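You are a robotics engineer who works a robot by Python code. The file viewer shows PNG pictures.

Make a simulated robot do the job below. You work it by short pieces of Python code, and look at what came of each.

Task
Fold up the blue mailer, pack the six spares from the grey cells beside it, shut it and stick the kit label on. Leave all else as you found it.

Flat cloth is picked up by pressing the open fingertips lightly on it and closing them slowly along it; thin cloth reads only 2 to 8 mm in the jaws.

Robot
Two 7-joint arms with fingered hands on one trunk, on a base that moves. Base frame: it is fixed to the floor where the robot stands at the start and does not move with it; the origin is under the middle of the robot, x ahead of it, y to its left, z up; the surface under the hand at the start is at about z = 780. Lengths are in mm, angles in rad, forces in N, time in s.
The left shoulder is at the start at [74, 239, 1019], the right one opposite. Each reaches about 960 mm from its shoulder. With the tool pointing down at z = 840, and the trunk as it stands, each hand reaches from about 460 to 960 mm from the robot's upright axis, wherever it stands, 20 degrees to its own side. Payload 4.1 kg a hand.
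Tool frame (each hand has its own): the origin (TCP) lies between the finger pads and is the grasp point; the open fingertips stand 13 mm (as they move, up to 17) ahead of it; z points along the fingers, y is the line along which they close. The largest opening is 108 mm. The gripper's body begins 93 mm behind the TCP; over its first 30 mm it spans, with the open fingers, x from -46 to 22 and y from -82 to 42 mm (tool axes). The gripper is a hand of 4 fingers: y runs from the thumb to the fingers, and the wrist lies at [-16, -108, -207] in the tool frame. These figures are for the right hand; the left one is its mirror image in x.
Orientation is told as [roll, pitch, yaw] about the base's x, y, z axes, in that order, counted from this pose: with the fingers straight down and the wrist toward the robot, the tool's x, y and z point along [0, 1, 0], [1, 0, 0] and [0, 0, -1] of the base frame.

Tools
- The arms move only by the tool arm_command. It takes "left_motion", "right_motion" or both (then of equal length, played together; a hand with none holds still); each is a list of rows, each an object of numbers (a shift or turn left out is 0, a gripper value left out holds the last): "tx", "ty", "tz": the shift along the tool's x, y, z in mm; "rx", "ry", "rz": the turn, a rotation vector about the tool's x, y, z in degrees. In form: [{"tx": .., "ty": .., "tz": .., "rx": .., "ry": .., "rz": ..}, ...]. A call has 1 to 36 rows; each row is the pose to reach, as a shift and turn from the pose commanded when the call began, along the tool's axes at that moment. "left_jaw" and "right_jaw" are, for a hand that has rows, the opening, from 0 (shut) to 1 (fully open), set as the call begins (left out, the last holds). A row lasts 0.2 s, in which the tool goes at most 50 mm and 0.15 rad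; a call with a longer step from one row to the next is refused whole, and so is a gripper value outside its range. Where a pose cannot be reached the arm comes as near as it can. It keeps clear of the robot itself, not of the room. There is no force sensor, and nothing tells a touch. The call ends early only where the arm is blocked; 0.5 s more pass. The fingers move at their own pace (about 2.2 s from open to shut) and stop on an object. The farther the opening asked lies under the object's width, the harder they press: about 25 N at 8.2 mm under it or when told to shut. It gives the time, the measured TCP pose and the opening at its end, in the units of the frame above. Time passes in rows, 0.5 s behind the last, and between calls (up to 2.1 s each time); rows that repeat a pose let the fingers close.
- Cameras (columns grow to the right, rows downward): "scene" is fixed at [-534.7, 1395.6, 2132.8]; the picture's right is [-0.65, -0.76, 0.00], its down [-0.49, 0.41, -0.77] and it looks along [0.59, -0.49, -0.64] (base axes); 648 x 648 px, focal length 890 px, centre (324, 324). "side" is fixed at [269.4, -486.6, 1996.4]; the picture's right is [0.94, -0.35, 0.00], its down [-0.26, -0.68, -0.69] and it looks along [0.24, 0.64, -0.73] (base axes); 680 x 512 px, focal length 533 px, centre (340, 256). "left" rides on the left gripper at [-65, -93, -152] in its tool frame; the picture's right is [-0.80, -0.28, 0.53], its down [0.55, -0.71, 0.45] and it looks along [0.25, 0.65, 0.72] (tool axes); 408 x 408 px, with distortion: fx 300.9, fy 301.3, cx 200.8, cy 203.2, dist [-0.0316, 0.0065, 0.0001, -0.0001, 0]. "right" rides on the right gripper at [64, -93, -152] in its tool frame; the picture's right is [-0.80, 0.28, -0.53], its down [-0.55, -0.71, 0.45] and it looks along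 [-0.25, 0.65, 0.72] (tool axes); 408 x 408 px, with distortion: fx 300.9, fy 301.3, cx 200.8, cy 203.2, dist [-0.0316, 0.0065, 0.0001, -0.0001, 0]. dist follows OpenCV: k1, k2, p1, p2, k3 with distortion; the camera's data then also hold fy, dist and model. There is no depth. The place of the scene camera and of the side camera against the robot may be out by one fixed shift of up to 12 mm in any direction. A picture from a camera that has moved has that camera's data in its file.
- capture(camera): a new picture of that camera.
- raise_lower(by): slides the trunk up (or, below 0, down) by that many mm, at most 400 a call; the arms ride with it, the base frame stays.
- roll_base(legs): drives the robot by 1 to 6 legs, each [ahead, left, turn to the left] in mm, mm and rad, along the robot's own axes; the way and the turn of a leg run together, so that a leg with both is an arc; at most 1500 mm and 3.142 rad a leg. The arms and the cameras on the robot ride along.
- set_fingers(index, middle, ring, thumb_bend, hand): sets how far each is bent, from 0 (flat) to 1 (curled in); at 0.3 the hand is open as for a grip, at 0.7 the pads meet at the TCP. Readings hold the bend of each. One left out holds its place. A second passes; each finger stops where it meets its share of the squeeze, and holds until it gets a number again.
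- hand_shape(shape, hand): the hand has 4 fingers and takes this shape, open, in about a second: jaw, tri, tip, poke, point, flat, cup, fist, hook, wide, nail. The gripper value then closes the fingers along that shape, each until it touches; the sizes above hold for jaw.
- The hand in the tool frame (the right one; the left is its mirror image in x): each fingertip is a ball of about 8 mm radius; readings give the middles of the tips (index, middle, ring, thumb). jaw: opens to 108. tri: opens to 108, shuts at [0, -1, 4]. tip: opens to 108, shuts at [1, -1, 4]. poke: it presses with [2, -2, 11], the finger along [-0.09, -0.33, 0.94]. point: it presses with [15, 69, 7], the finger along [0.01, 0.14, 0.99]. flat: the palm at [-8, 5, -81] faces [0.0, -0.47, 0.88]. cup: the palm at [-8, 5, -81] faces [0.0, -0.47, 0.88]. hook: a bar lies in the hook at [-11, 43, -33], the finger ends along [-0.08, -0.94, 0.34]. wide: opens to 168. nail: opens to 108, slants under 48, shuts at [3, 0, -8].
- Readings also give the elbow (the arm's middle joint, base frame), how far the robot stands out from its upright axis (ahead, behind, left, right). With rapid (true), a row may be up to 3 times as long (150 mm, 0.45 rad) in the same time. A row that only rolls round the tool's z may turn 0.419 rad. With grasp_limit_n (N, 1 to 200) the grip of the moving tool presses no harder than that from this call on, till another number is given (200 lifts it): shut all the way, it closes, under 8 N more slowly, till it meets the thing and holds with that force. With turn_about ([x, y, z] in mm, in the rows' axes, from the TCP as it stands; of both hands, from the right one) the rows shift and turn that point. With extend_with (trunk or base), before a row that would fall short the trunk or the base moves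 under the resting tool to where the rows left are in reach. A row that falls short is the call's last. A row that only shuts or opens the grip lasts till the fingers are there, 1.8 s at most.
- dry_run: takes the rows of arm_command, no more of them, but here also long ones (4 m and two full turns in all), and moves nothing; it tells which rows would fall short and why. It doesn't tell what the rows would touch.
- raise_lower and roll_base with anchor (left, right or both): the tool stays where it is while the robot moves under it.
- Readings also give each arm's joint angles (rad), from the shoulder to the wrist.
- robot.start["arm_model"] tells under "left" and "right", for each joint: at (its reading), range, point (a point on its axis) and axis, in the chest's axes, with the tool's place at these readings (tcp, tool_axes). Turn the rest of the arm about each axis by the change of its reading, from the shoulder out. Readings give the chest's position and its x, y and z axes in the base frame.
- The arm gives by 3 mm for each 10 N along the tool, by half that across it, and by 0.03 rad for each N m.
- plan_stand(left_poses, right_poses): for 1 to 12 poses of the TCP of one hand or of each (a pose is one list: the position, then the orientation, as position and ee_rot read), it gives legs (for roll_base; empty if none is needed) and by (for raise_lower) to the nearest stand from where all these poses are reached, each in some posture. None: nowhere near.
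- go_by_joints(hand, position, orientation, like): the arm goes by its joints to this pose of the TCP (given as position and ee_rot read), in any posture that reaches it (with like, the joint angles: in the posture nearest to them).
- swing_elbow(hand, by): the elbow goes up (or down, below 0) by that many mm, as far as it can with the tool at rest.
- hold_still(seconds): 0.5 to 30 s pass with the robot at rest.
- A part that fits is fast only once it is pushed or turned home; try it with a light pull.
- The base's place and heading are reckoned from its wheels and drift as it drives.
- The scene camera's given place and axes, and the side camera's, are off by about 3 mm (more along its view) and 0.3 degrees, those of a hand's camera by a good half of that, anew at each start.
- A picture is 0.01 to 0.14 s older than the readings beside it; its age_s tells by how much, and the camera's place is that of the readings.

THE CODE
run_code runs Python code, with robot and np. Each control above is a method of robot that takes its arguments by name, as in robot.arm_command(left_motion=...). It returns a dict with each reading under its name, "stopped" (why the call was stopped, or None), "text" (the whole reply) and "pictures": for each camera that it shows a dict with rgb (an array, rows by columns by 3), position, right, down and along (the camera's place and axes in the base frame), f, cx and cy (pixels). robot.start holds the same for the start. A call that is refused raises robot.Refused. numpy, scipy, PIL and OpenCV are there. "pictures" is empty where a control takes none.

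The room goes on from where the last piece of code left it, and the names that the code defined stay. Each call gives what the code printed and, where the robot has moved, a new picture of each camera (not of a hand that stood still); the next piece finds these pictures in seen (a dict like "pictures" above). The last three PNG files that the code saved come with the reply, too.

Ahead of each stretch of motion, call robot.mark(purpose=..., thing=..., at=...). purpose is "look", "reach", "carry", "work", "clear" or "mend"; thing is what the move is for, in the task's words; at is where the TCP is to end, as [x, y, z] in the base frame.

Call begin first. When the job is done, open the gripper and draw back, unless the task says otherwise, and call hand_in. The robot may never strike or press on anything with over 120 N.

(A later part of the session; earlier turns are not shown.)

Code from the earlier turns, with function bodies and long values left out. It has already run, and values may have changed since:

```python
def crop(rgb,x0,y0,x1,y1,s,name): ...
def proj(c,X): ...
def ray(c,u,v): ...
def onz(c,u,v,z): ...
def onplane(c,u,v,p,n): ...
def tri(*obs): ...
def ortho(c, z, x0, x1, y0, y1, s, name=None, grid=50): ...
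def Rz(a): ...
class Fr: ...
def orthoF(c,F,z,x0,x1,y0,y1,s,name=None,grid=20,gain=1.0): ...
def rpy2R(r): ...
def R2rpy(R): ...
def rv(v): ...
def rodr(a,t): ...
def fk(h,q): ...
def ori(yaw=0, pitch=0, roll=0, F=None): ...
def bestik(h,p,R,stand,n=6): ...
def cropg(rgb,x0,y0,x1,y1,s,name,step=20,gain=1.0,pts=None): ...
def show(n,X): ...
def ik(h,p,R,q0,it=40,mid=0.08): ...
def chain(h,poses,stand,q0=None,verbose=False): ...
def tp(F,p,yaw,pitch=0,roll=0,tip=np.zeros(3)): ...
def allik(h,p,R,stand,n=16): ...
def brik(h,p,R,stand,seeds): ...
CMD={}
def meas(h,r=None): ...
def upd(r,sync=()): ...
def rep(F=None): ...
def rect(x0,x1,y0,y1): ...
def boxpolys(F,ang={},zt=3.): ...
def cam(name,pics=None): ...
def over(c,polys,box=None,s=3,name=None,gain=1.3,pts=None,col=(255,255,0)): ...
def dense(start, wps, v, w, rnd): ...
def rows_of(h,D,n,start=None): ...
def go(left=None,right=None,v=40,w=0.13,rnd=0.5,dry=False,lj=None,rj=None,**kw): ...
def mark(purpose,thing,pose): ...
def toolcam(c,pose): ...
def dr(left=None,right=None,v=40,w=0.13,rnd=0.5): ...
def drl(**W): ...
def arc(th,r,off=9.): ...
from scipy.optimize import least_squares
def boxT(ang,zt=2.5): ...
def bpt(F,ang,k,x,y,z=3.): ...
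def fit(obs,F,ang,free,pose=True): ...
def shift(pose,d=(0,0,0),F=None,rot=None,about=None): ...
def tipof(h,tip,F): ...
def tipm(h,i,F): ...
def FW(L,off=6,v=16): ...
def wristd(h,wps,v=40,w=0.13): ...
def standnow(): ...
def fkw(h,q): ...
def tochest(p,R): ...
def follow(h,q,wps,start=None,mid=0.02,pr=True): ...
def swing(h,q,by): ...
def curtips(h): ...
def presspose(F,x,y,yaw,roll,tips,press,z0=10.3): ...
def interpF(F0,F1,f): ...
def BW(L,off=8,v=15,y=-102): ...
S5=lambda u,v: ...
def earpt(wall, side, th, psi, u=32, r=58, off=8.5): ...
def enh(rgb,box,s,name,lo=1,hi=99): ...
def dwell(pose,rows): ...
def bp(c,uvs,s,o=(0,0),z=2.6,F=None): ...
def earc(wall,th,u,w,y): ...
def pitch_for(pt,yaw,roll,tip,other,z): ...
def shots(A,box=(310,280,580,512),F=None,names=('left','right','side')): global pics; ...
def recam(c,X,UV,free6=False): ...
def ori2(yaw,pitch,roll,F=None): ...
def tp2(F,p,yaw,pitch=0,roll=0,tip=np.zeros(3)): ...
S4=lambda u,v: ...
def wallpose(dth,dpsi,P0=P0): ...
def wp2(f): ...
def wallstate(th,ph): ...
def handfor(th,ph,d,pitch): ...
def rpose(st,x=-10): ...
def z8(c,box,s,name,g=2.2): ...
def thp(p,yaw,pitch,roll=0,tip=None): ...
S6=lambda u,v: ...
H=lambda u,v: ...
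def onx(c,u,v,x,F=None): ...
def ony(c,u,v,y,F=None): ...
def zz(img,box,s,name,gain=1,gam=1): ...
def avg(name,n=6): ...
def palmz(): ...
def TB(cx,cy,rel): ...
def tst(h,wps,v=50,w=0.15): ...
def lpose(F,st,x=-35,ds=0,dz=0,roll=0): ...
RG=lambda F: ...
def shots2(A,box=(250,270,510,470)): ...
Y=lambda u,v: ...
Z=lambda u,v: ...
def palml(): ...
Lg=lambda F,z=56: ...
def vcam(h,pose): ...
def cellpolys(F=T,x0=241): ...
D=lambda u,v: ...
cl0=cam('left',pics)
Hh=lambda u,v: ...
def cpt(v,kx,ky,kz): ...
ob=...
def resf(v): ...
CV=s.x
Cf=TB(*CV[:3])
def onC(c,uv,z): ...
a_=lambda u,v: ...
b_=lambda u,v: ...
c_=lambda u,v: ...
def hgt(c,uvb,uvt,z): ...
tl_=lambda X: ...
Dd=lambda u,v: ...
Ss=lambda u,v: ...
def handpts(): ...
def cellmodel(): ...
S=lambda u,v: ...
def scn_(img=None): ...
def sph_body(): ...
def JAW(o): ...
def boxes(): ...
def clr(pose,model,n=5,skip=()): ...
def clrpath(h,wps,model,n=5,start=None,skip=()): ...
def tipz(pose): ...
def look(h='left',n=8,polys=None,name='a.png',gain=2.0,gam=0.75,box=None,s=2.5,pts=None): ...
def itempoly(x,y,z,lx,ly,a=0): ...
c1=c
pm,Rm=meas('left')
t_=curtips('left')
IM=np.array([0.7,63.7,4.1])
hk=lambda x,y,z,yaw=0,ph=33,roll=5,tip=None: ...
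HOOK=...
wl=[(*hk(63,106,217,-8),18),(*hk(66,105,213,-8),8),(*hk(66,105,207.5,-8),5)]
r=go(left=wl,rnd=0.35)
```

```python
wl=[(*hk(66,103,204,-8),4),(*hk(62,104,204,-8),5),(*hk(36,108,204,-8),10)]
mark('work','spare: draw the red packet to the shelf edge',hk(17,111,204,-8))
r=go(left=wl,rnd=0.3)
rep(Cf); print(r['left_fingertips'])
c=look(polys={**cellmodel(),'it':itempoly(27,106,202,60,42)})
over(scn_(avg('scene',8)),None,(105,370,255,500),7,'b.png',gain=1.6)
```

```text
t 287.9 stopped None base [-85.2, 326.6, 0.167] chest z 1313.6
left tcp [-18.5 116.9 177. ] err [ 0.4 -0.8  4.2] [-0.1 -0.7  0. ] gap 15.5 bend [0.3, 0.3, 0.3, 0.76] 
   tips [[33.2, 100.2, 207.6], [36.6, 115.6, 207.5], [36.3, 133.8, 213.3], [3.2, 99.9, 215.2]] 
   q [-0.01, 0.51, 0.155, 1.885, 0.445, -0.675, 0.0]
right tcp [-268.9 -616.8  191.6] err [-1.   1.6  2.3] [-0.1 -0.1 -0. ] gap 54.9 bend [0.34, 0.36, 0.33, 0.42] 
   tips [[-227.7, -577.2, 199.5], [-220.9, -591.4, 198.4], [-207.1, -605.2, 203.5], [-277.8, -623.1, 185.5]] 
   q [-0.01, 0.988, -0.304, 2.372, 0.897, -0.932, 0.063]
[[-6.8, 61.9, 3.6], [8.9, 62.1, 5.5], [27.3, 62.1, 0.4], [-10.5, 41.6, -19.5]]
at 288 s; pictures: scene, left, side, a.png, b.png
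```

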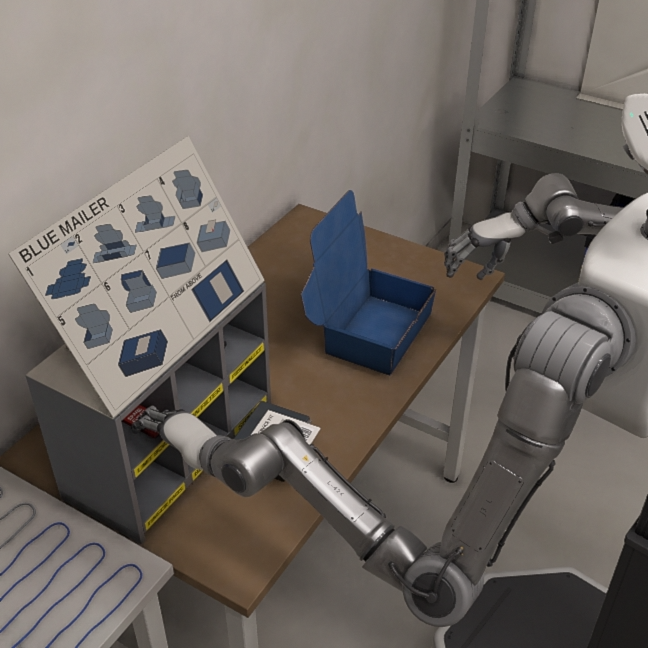

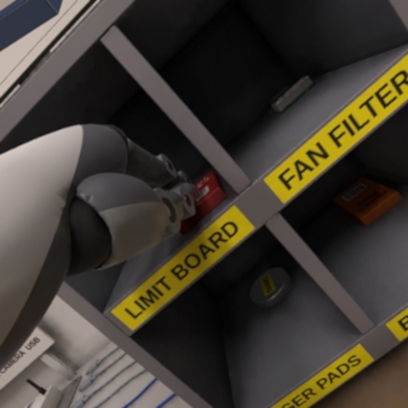

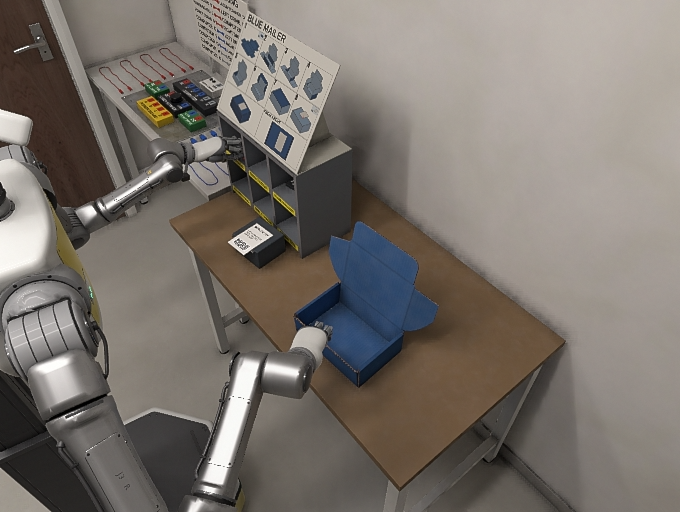

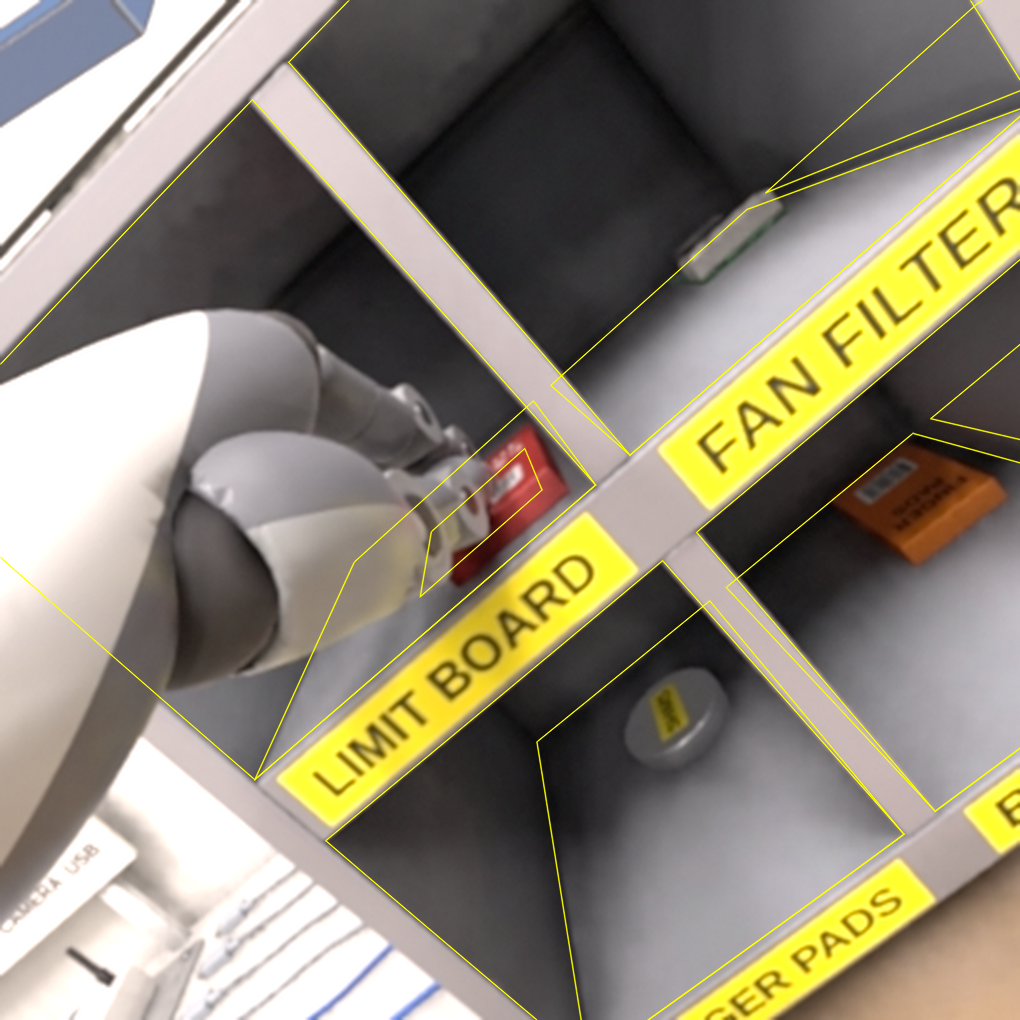

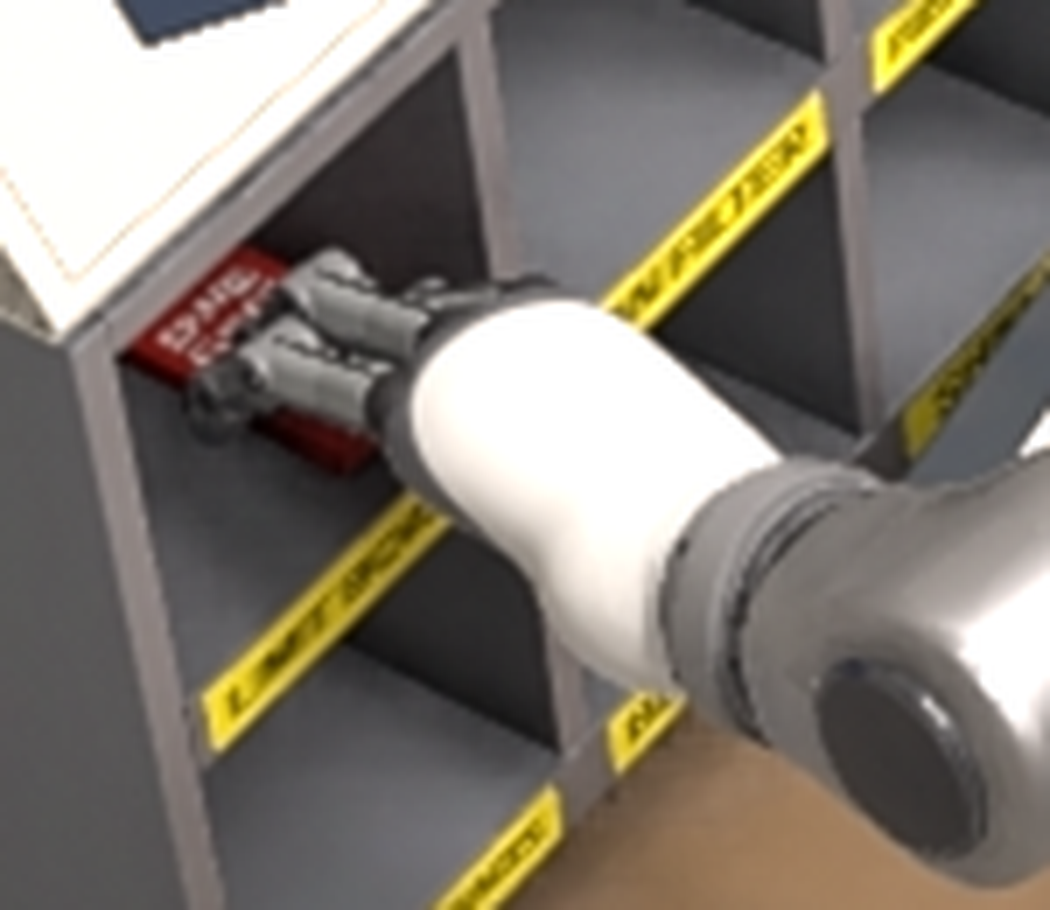

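```python
c3=c; c3['rgb']=avg('left',16)
zz(c3['rgb'],(165,155,255,250),11,'a.png',gain=3.5,gam=0.7)
s_=scn_(avg('scene',16)); zz(s_['rgb'],(115,395,185,455),15,'b.png',gain=3,gam=0.8)
for zf in (193,192,191,190):
    print(zf,'edge',onC(c3,Hh(597,488),zf),onC(c3,Hh(255,782),zf),'corners',onC(c3,Hh(570,490),zf),onC(c3,Hh(460,586),zf),'far',onC(c3,Hh(527,425),zf+8.5),
          '| before',onC(c1,Hh(578,596),zf),onC(c1,Hh(440,706),zf),onC(c1,Hh(515,513),zf+8.5),onC(c1,Hh(627,622),zf))
print(onC(s_,(105+345/7,370+472/7),192))
```

```text
193 edge [ -3.6  74.4 193. ] [ -2.6 198.4 193. ] corners [ 12.2  80.6 193. ] [ 12.  121.3 193. ] far [ 92.1  80.7 201.5] | before [ 25.8  79.7 193. ] [ 22.1 120.4 193. ] [ 94.1  82.2 201.5] [ -1.  74. 193.]
192 edge [-1.00e-01  7.44e+01  1.92e+02] [  0.9 200.8 192. ] corners [ 16.   80.8 192. ] [ 15.7 122.3 192. ] far [ 98.4  81.  200.5] | before [ 28.4  79.8 192. ] [ 24.6 121.1 192. ] [ 98.2  82.4 200.5] [  1.1  74.1 192. ]
191 edge [  3.3  74.5 191. ] [  4.4 203.2 191. ] corners [ 19.7  81.  191. ] [ 19.5 123.3 191. ] far [104.6  81.2 199.5] | before [ 30.9  79.9 191. ] [ 27.1 121.8 191. ] [102.4  82.5 199.5] [  3.2  74.1 191. ]
190 edge [  6.8  74.6 190. ] [  7.9 205.7 190. ] corners [ 23.5  81.2 190. ] [ 23.2 124.3 190. ] far [110.9  81.5 198.5] | before [ 33.5  80.  190. ] [ 29.6 122.6 190. ] [106.5  82.7 198.5] [  5.3  74.1 190. ]
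[ 17.1 117.4 192. ]
at 288 s; pictures: a.png, b.png
```

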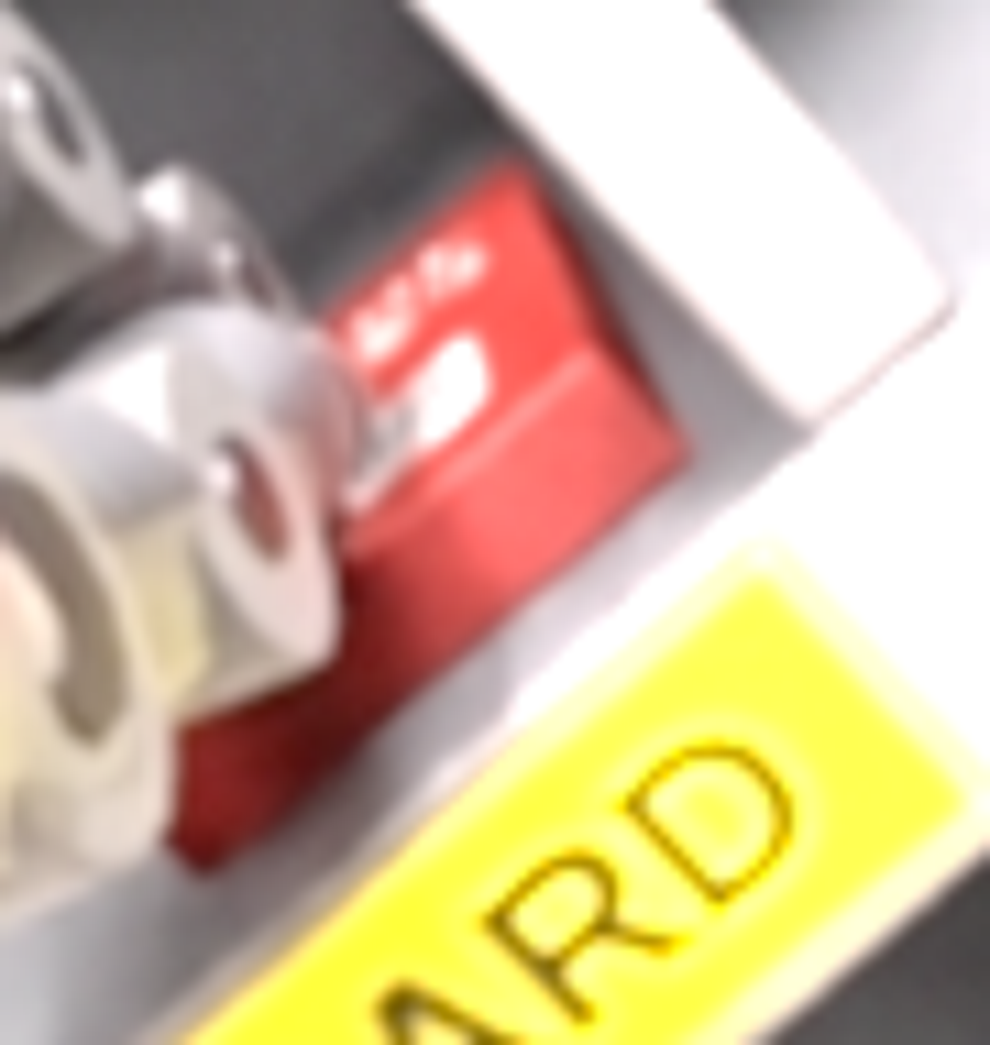

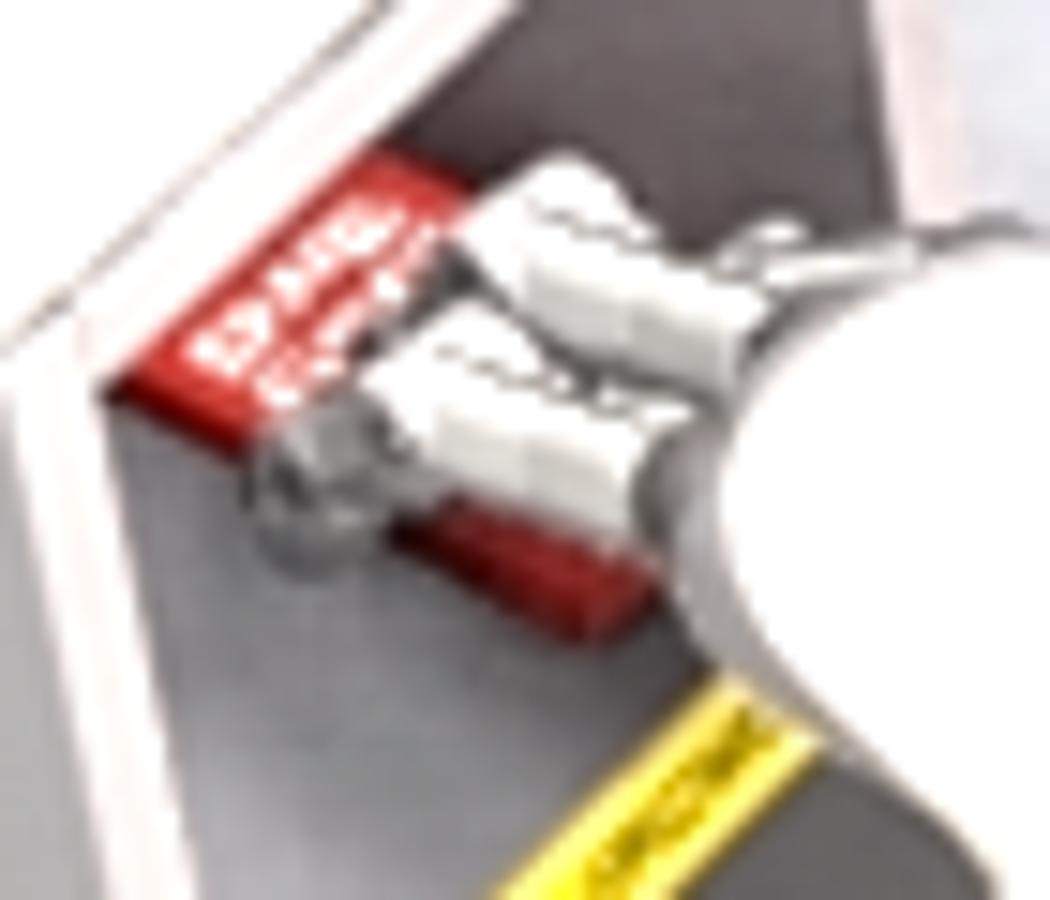

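```python
IM=np.array([1.2,62.6,3.8])
hk=lambda x,y,z,yaw=0,ph=26,roll=2,tip=None: tp2(Cf,(x,y,z),yaw,ph,roll,IM if tip is None else tip)
wl=[(*hk(38,107,214,-8,31,4),10),(*hk(104,102,214,-6,27),24),(*hk(110,101,209,-6),10),(*hk(110,101,200.5,-6),6),(*hk(104,101,200.5,-6),6),(*hk(60,104,200.5,-4),12)]
print(clrpath('left',wl,HOOK),tipz(wl[-1][:2]))
mark('work','spare: draw the red packet to the shelf edge from behind',wl[-1])
r=go(left=wl,rnd=0.35)
rep(Cf); print(r['left_fingertips'])
c=look(polys={**cellmodel(),'it':itempoly(15,102,200,75,42)})
over(scn_(avg('scene',8)),None,(105,370,255,500),7,'b.png',gain=1.6)
```

```text
[(-0.8, 'f1', 'mid'), (6.0, 'wLM', 'pip'), (17.9, 'top', 'palm'), (38.9, 'wLL', 'palm'), (71.4, 'back', 'idx')] [[62.1, 93.6, 201.2], [60.1, 113.2, 200.2], [59.9, 130.1, 204.2], [30.7, 93.5, 211.5]]
t 291.0 stopped None base [-85.2, 326.6, 0.167] chest z 1313.5
left tcp [  1.2 107.3 176.5] err [-1.  -0.4  0.1] [-0.1 -0.1 -0.1] gap 16.1 bend [0.29, 0.3, 0.3, 0.76] 
   tips [[58.0, 93.6, 200.9], [58.9, 112.9, 199.8], [58.8, 129.7, 204.4], [29.1, 93.6, 212.0]] 
   q [0.098, 0.496, 0.138, 1.843, 0.361, -0.871, 0.127]
right tcp [-268.3 -616.3  191.6] err [-0.5  2.1  2.3] [-0.1 -0.1 -0. ] gap 54.9 bend [0.34, 0.36, 0.33, 0.42] 
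   tips [[-227.1, -576.7, 199.5], [-220.3, -591.0, 198.4], [-206.5, -604.7, 203.5], [-277.2, -622.7, 185.5]] 
   q [-0.012, 0.988, -0.302, 2.374, 0.895, -0.932, 0.065]
[[-8.8, 62.6, 3.2], [10.4, 61.4, 4.6], [27.3, 62.1, 0.4], [-10.5, 41.6, -19.5]]
at 291 s; pictures: scene, left, side, a.png, b.png
```

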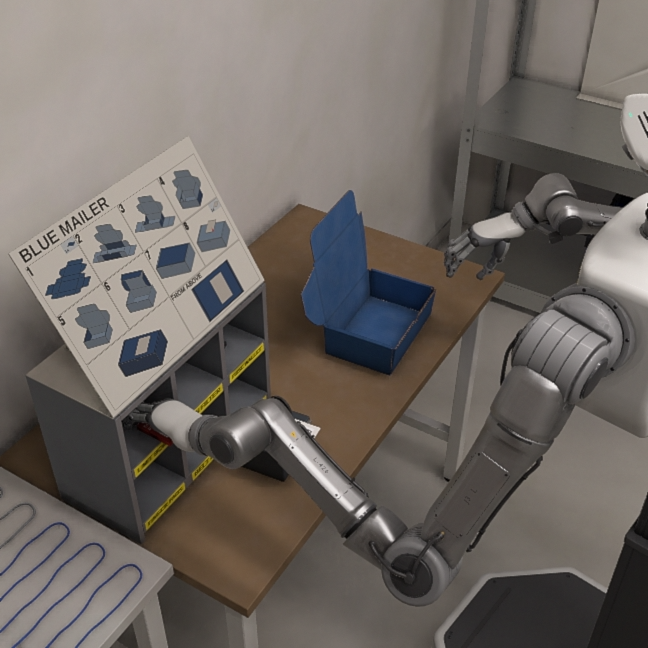

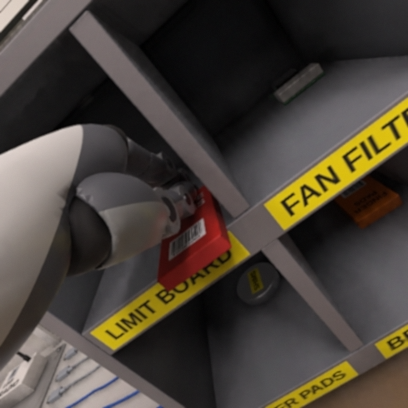

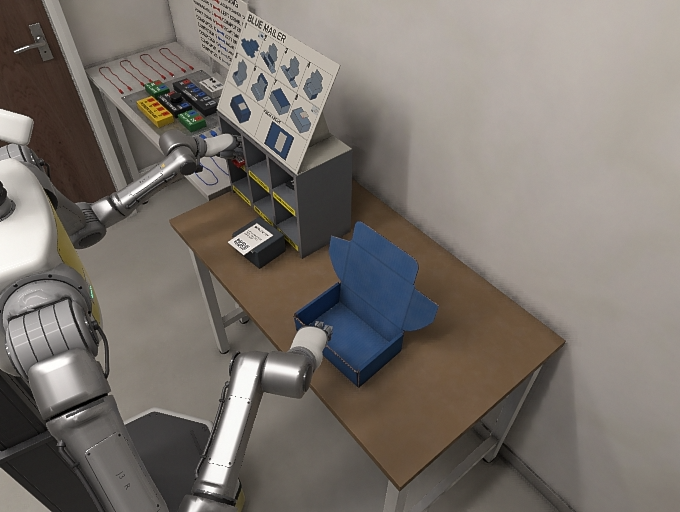

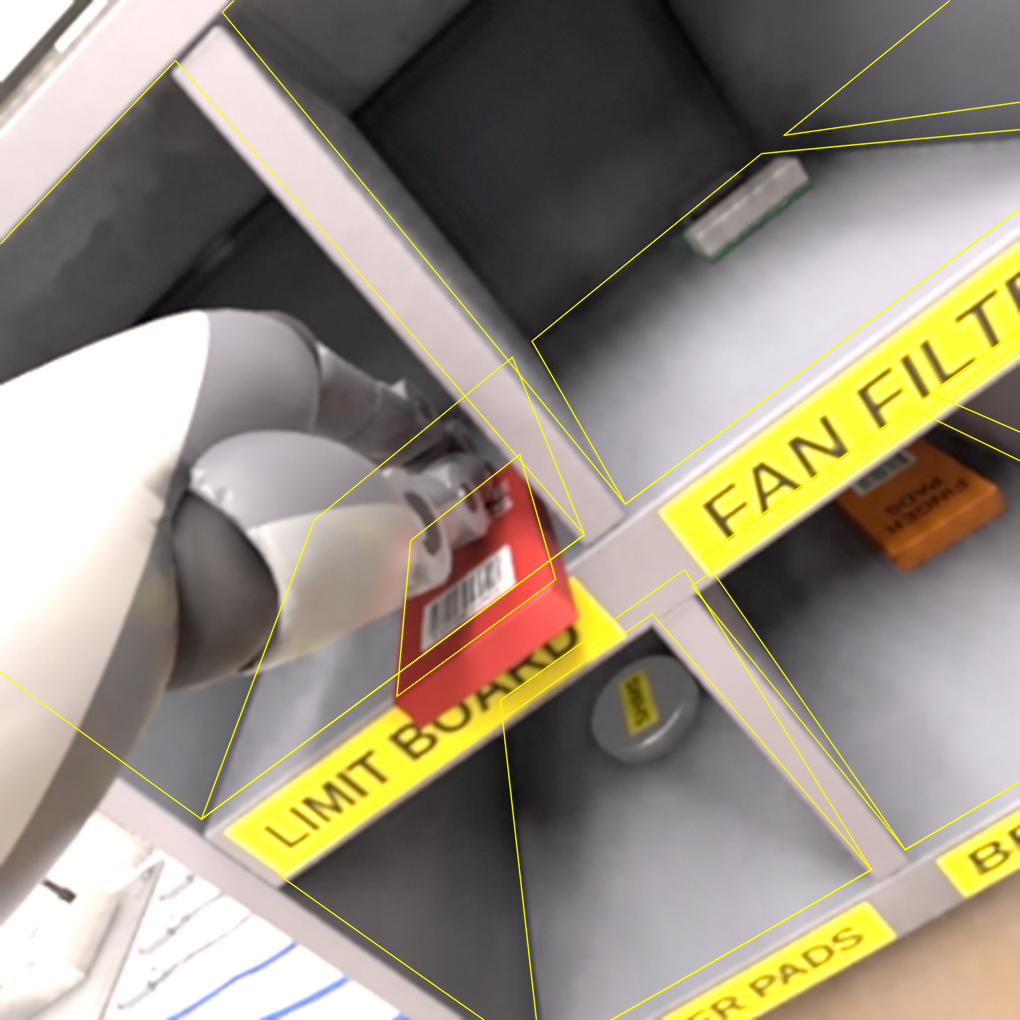

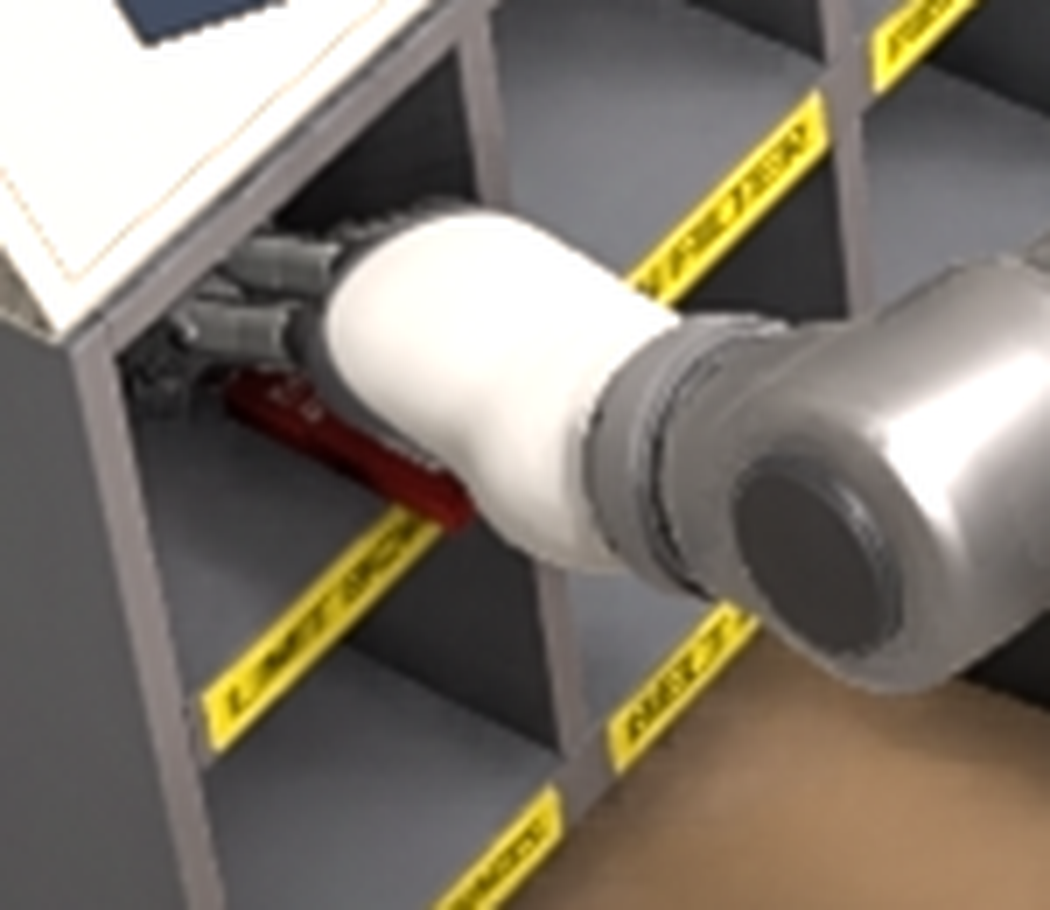

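```python
c4=c
OB=[(cl0,)+o for o in ob]
OB+=[(c4,0,'LL',3,205,833),(c4,0,'ML',3,631,514),(c4,0,'LR',4,174,73),(c4,0,'ML',4,219,23),(c4,0,'LR',2,655,628),(c4,0,'ML',2,697,594),(c4,0,'LR',1,873,877),(c4,0,'ML',1,908,853),(c4,0,'LL',2,284,886),
     (c1,0,'LR',3,627,622),(c1,0,'LL',3,143,983),(c1,0,'ML',3,674,588),(c1,0,'LR',4,214,85),(c1,0,'ML',4,271,39),(c1,0,'LR',2,700,722),(c1,0,'ML',2,747,688),
     (c3,0,'LR',3,597,488),(c3,0,'LL',3,255,782),(c3,0,'ML',3,631,459),(c3,0,'LR',4,251,97),(c3,0,'ML',4,285,63),(c3,0,'LR',2,663,562),(c3,0,'ML',2,697,533),(c3,0,'LR',1,903,834),(c3,0,'ML',1,934,810),(c3,0,'LL',2,327,841)]
def resf(v):
    out=[proj(o[0],cpt(v,*o[1:4]))-Hh(*o[4:]) for o in OB]
    return np.r_[np.ravel(out),(v[3]+v[4]-136.5)/1.0]
s=least_squares(resf,CV,loss='soft_l1'); np.set_printoptions(suppress=True); print(s.x.round(1)); print(s.fun[46:].round(1))
for zf in (192,191,190):
    print(zf,'edge',onC(c4,Hh(631,514),zf),onC(c4,Hh(205,833),zf),'near',onC(c4,Hh(578,620),zf),onC(c4,Hh(419,728),zf),'far',onC(c4,Hh(519,465),zf+8.5))
print(hgt(c4,Hh(578,620),Hh(561,583),191),hgt(c4,Hh(419,728),Hh(396,703),191))
s_=scn_(); print([onC(s_,(105+u/7,370+v/7),191) for u,v in [(222,408),(455,535)]])
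```

```text
[239.6 911.4  -0.3 125.   11.5  48.3 165.3 192.6 312.6 190.5]
[-1.7 -3.3 -1.5 -2.3 -0.6 -4.9  0.4 -4.5 -0.7 -4.1 -1.5 -1.8 -0.5 -1.9
 -0.8 -0.4 -2.4 -2.4  0.3  1.4  0.1 -0.7  0.4  1.   1.4 -0.   0.6  0.7
  0.7  0.5  0.1  0.9 -0.1 -0.2 -0.3  0.7  0.3 -0.7 -0.2  0.6  0.9 -0.9
  0.2  0.3  0.3  0.4  0.4  0.6  0.6  0.8 -0.9  1.3 -0. ]
192 edge [ -3.8  62.8 192. ] [ -5.8 196.8 192. ] near [-26.7  82.2 192. ] [-24.8 123.7 192. ] far [ 43.8  81.8 200.5]
191 edge [ -1.8  62.9 191. ] [ -3.9 198.7 191. ] near [-25.1  82.6 191. ] [-23.1 124.7 191. ] far [ 46.7  82.3 199.5]
190 edge [  0.1  63.1 190. ] [ -2.  200.6 190. ] near [-23.4  83.  190. ] [-21.5 125.6 190. ] far [ 49.5  82.7 198.5]
8.75 8.0
[array([ 58.7, 116.2, 191. ]), array([-19.2, 118.8, 191. ])]
at 291 s; pictures: none, as the robot has not moved
```

```python
Cf=TB(240.3,911.3,-0.35); ZU,ZL=192.0,47.5
ITEMS={'red':(9,103,ZU,74,42,8.5,0),'tin':(112,119,ZL,48,48,12,0),'orange':(130,-24,ZL,65,45,13,0),'pcb':(143,-26,ZU,62,40,11,0),'dark':(70,-115,ZU,48,66,9,12),'light':(121,-138,ZL,56,80,10,-10)}
_boxes=boxes
def boxes():
    b=_boxes()
    for k,(x,y,z,lx,ly,h,a) in ITEMS.items():
        o=Cf.w((x,y,0)); b[k]=(Fr(o[0],o[1],np.degrees(Cf.a)+a),(-lx/2,-ly/2,z),(lx/2,ly/2,z+h))
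    return b
def itempolys(): return {k:itempoly(x,y,z+h,lx,ly,a) for k,(x,y,z,lx,ly,h,a) in ITEMS.items()}
print(Cf.l(CMD['left'][0]+CMD['left'][1]@IM))
wl=[(*hk(56,104,200.5,-4),6),(*hk(59,104,206,-4),6),(*hk(56,105,216,-4),10),hk(-30,112,218,-2,27),hk(-52,116,190,0,28),hk(-40,119,95,0,30),hk(20,119,76,0,31),(*hk(151,119,73,0,32),30)]
print(clrpath('left',wl[2:],HOOK,8,start=wl[1][:2]),dr(left=wl),wristd('left',wl))
print(clr(hk(151,119,58.5,0,31),HOOK,8))
```

```text
[ 61.07950246 103.79203818 200.5       ]
[(2.1, 'red', 'mid'), (4.8, 'f1', 'mid'), (5.7, 'tin', 'mid'), (8.1, 'wLM', 'pip'), (17.6, 'f0', 'mid'), (23.9, 'top', 'mcp'), (29.3, 'back', 'idx'), (32.6, 'wLL', 'palm')] n=17 every row is in reach [507, 504, 502, 495, 470, 440, 428, 445, 474, 505, 537, 563, 585, 607, 630, 645, 647]
[(-0.5, 'tin', 'tht'), (3.2, 'f0', 'mid'), (14.0, 'f1', 'ring'), (14.5, 'wLM', 'thm'), (24.9, 'red', 'hous'), (29.3, 'back', 'idx'), (32.7, 'wLL', 'palm'), (50.2, 'table', 'mid')]
at 291 s; pictures: scene, side
```

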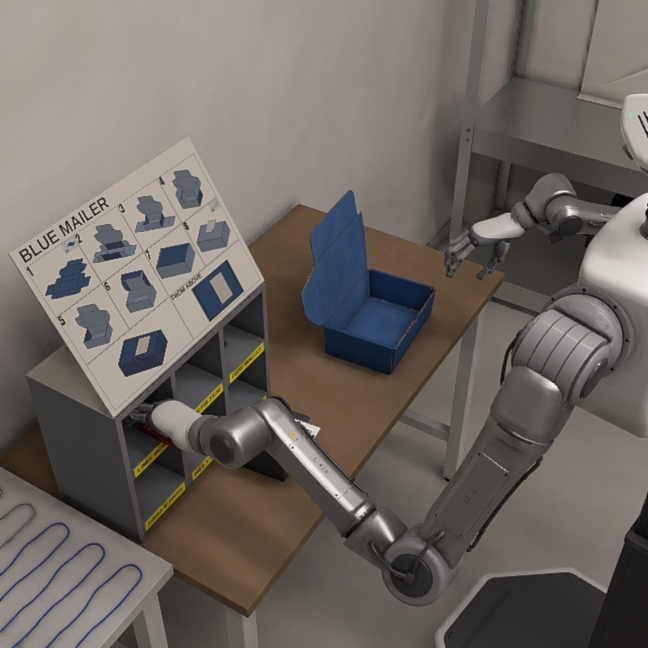

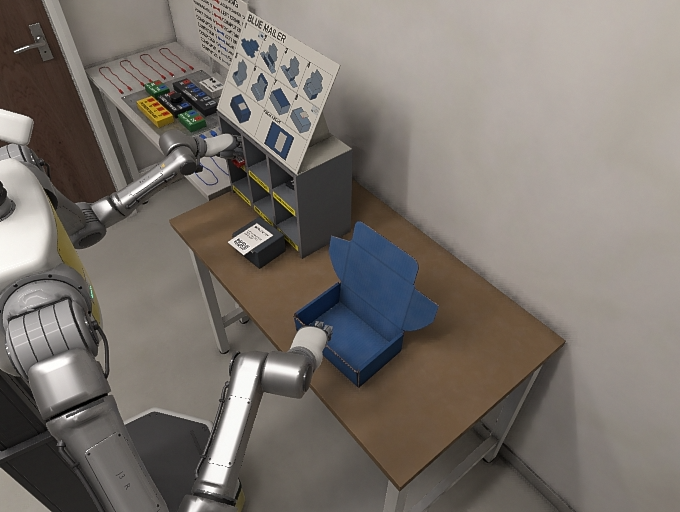

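```python
mark('work','spare: draw the red packet to the shelf edge',wl[0])
r=go(left=wl[:3],rnd=0.3)
w2=wl[3:-1]+[(*hk(140,119,73,0,33),32),(*hk(150,119,69,0,33),12),(*hk(150,119,58.5,0,31),7)]
print(clrpath('left',w2,HOOK,6))
mark('reach','spare: round tin, bottom-left cell',w2[-1])
r=go(left=w2,rnd=0.4)
rep(Cf); print(r['left_fingertips'],Cf.l(r['left_elbow']))
def cellmodel():
    out={}
    for i,yc in enumerate((136.5,0,-136.5)):
        for j,(za,zb) in enumerate(((ZL,165.3),(ZU,312.6))):
            out[f'c{i}{j}']=Cf.w(np.array([(0,yc-62.5,za),(0,yc+62.5,za),(0,yc+62.5,zb),(0,yc-62.5,zb)],float))
            out[f'f{i}{j}']=Cf.w(np.array([(0,yc-62.5,za),(0,yc+62.5,za),(191,yc+62.5,za),(191,yc-62.5,za)],float))
    return out
c=look(polys={**cellmodel(),**itempolys()},gain=2.5)
over(scn_(avg('scene',8)),None,(105,390,305,560),5.5,'b.png',gain=1.6)
```

```text
[(-0.5, 'tin', 'tht'), (1.6, 'red', 'mid'), (3.2, 'f0', 'mid'), (9.1, 'wLM', 'pip'), (13.9, 'f1', 'ring'), (20.0, 'top', 'mcp')]
t 296.1 stopped None base [-85.2, 326.6, 0.167] chest z 1313.8
left tcp [ 93.5 119.8  31.8] err [-0.8  1.   2.3] [-0.2 -0.5 -0.3] gap 15.4 bend [0.29, 0.3, 0.3, 0.76] 
   tips [[148.5, 110.1, 60.4], [148.4, 129.1, 60.2], [146.8, 145.8, 64.7], [118.9, 107.4, 66.8]] 
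   q [0.302, 0.377, 0.108, 1.148, 0.346, -0.305, -0.04]
right tcp [-267.9 -616.6  191.6] err [-0.9  1.9  2.3] [-0.1 -0.1 -0. ] gap 54.9 bend [0.34, 0.36, 0.33, 0.42] 
   tips [[-226.8, -577.0, 199.5], [-219.9, -591.3, 198.4], [-206.1, -605.0, 203.5], [-276.9, -622.9, 185.5]] 
   q [-0.012, 0.988, -0.302, 2.375, 0.895, -0.93, 0.063]
[[-8.5, 62.0, 4.1], [10.4, 61.4, 4.6], [27.3, 62.1, 0.4], [-11.2, 40.2, -16.9]] [-435.36937383   54.95914951  205.2       ]
at 296 s; pictures: scene, left, side, a.png, b.png
```

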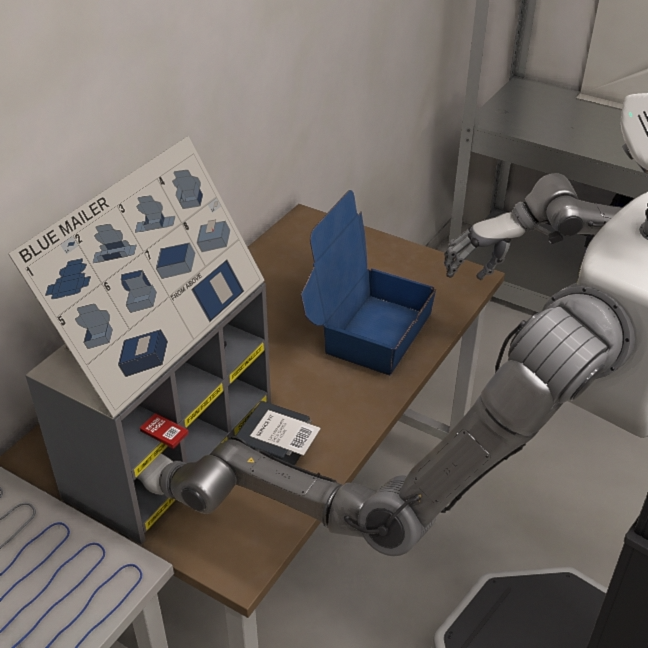

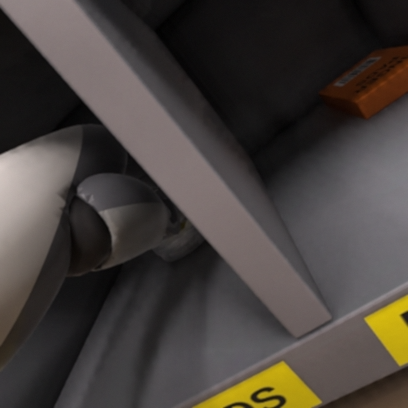

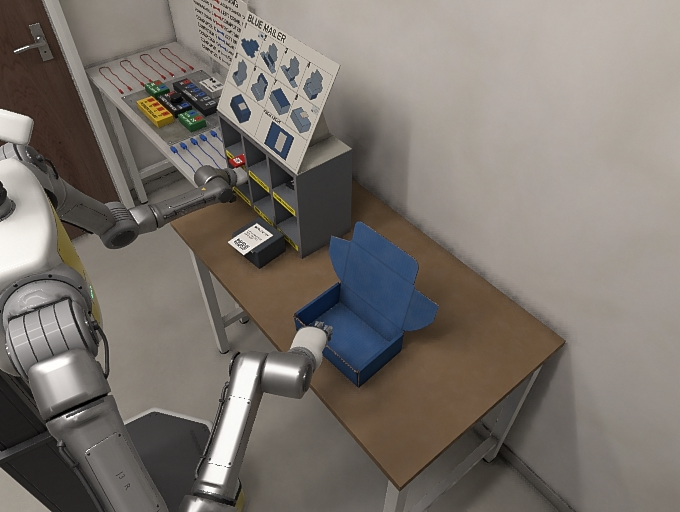

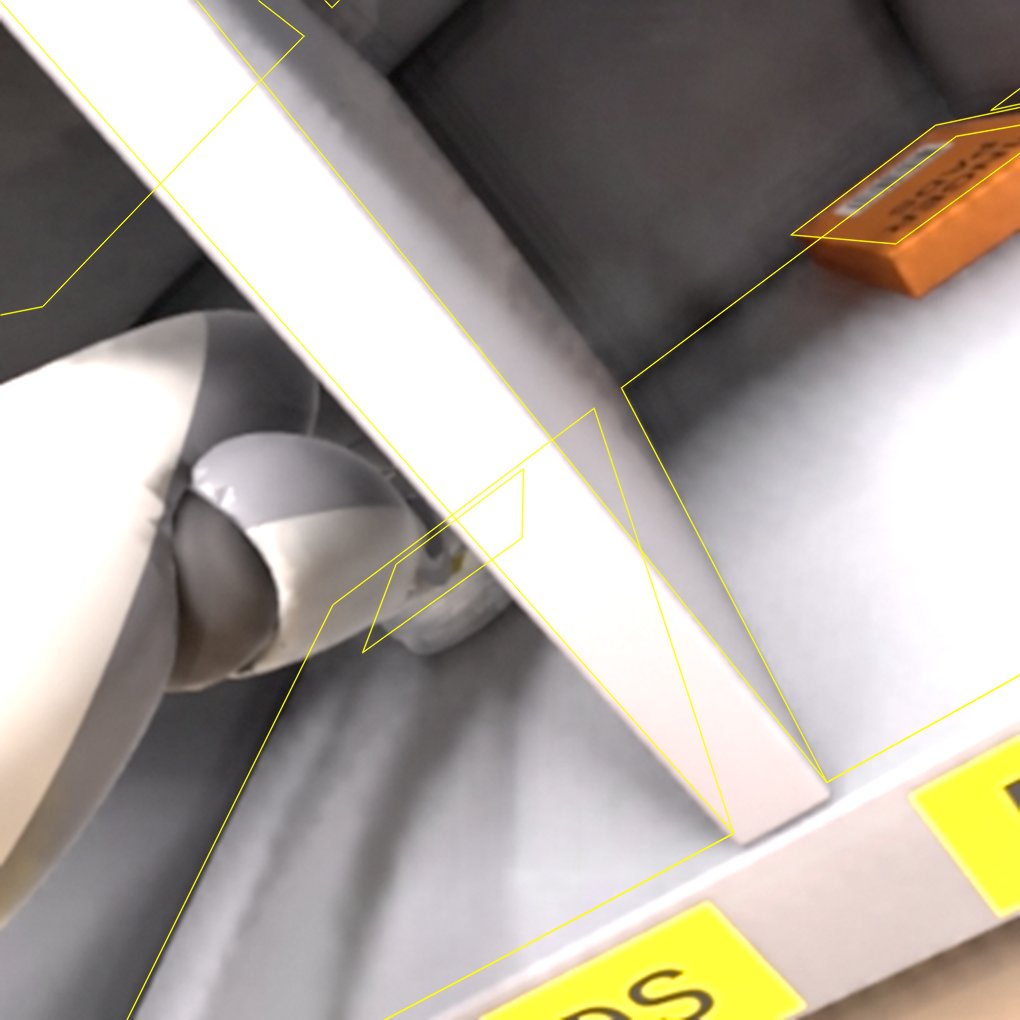

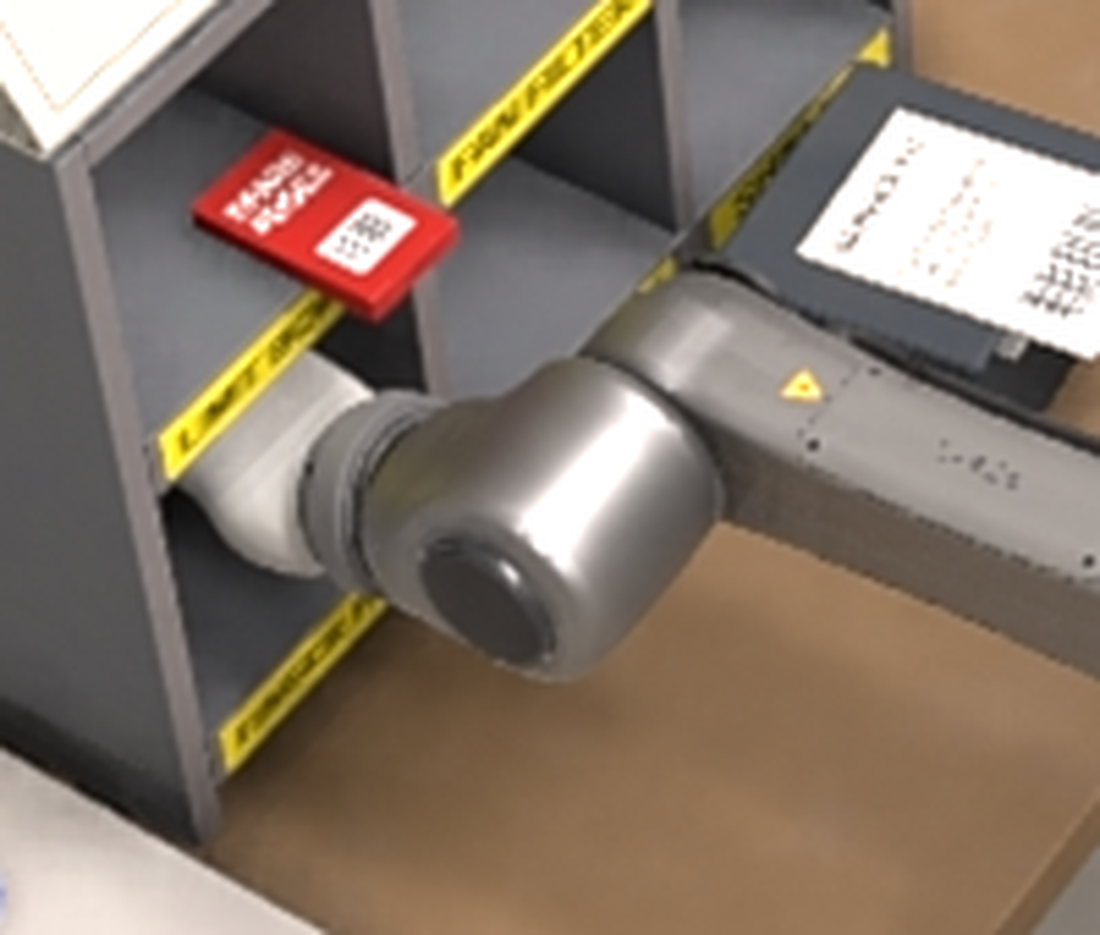

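```python
c5=c; ZL=46.8
print(onC(c5,Hh(743,846),ZL),onC(c5,Hh(830,797),ZL),onC(c5,Hh(755,862),ZL),onC(c5,Hh(918,298),ZL),onC(c5,Hh(812,262),ZL),onC(c5,Hh(791,235),ZL+13),hgt(c5,Hh(918,298),Hh(893,243),ZL))
X,e=tri((cl0,*b_(95,600)),(c5,*Hh(791,235))); print('orange far left',Cf.l(X).round(1),e)
X,e=tri((cl0,*b_(215,773)),(c5,*Hh(918,298))); print('orange near left',Cf.l(X).round(1),e)
wl=[(*hk(146,119,57.5,0,29),6),(*hk(130,119,56.5,0,26),12),(*hk(62,121,56.5,0,25),20),(*hk(43,122,56.5,0,25),10)]
print(clrpath('left',wl,HOOK,6,skip=('tin',)))
mark('work','spare: draw the round tin to the shelf edge',wl[-1])
r=go(left=wl,rnd=0.35)
rep(Cf); print(r['left_fingertips'])
ITEMS['tin']=(11,122,ZL,48,48,12,0)
c=look(polys={**cellmodel(),**itempolys()},gain=2.5)
over(scn_(avg('scene',8)),None,(105,390,305,560),5.5,'b.png',gain=1.6)
```

```text
[-1.5 73.6 46.8] [-1.3 63.  46.8] [-4.1 72.9 46.8] [100.9  -1.1  46.8] [175.7  -5.6  46.8] [164.7  -2.   59.8] 13.25
orange far left [165.7  -2.9  59.1] [array([-0.5, -0.1]), array([1.1, 0. ])]
orange near left [97.5 -0.2 47.8] [array([-0.2, -0.1]), array([0.8, 0.3])]
[(1.2, 'f0', 'mid'), (12.7, 'f1', 'ring'), (14.2, 'wLM', 'thm'), (21.2, 'red', 'ring'), (30.3, 'back', 'idx'), (31.8, 'wLL', 'palm')]
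t 298.6 stopped None base [-85.2, 326.6, 0.167] chest z 1313.6
left tcp [-16.3 122.4  33.1] err [-0.9  0.8 -0.4] [-0.1 -0.1  0.1] gap 15.8 bend [0.3, 0.3, 0.3, 0.76] 
   tips [[42.3, 112.4, 56.7], [41.3, 132.2, 55.3], [40.1, 148.9, 60.0], [13.8, 109.9, 68.0]] 
   q [0.042, 0.333, 0.155, 1.562, 0.274, -0.565, 0.019]
right tcp [-267.6 -616.4  191.6] err [-0.5  2.1  2.3] [-0.1 -0.1 -0. ] gap 54.9 bend [0.34, 0.36, 0.33, 0.42] 
   tips [[-226.4, -576.8, 199.5], [-219.6, -591.1, 198.4], [-205.8, -604.8, 203.5], [-276.5, -622.7, 185.5]] 
   q [-0.01, 0.988, -0.304, 2.374, 0.895, -0.932, 0.063]
[[-9.3, 63.2, 3.2], [10.4, 61.4, 4.6], [27.3, 62.1, 0.4], [-11.4, 42.2, -19.2]]
at 299 s; pictures: scene, left, side, a.png, b.png
```

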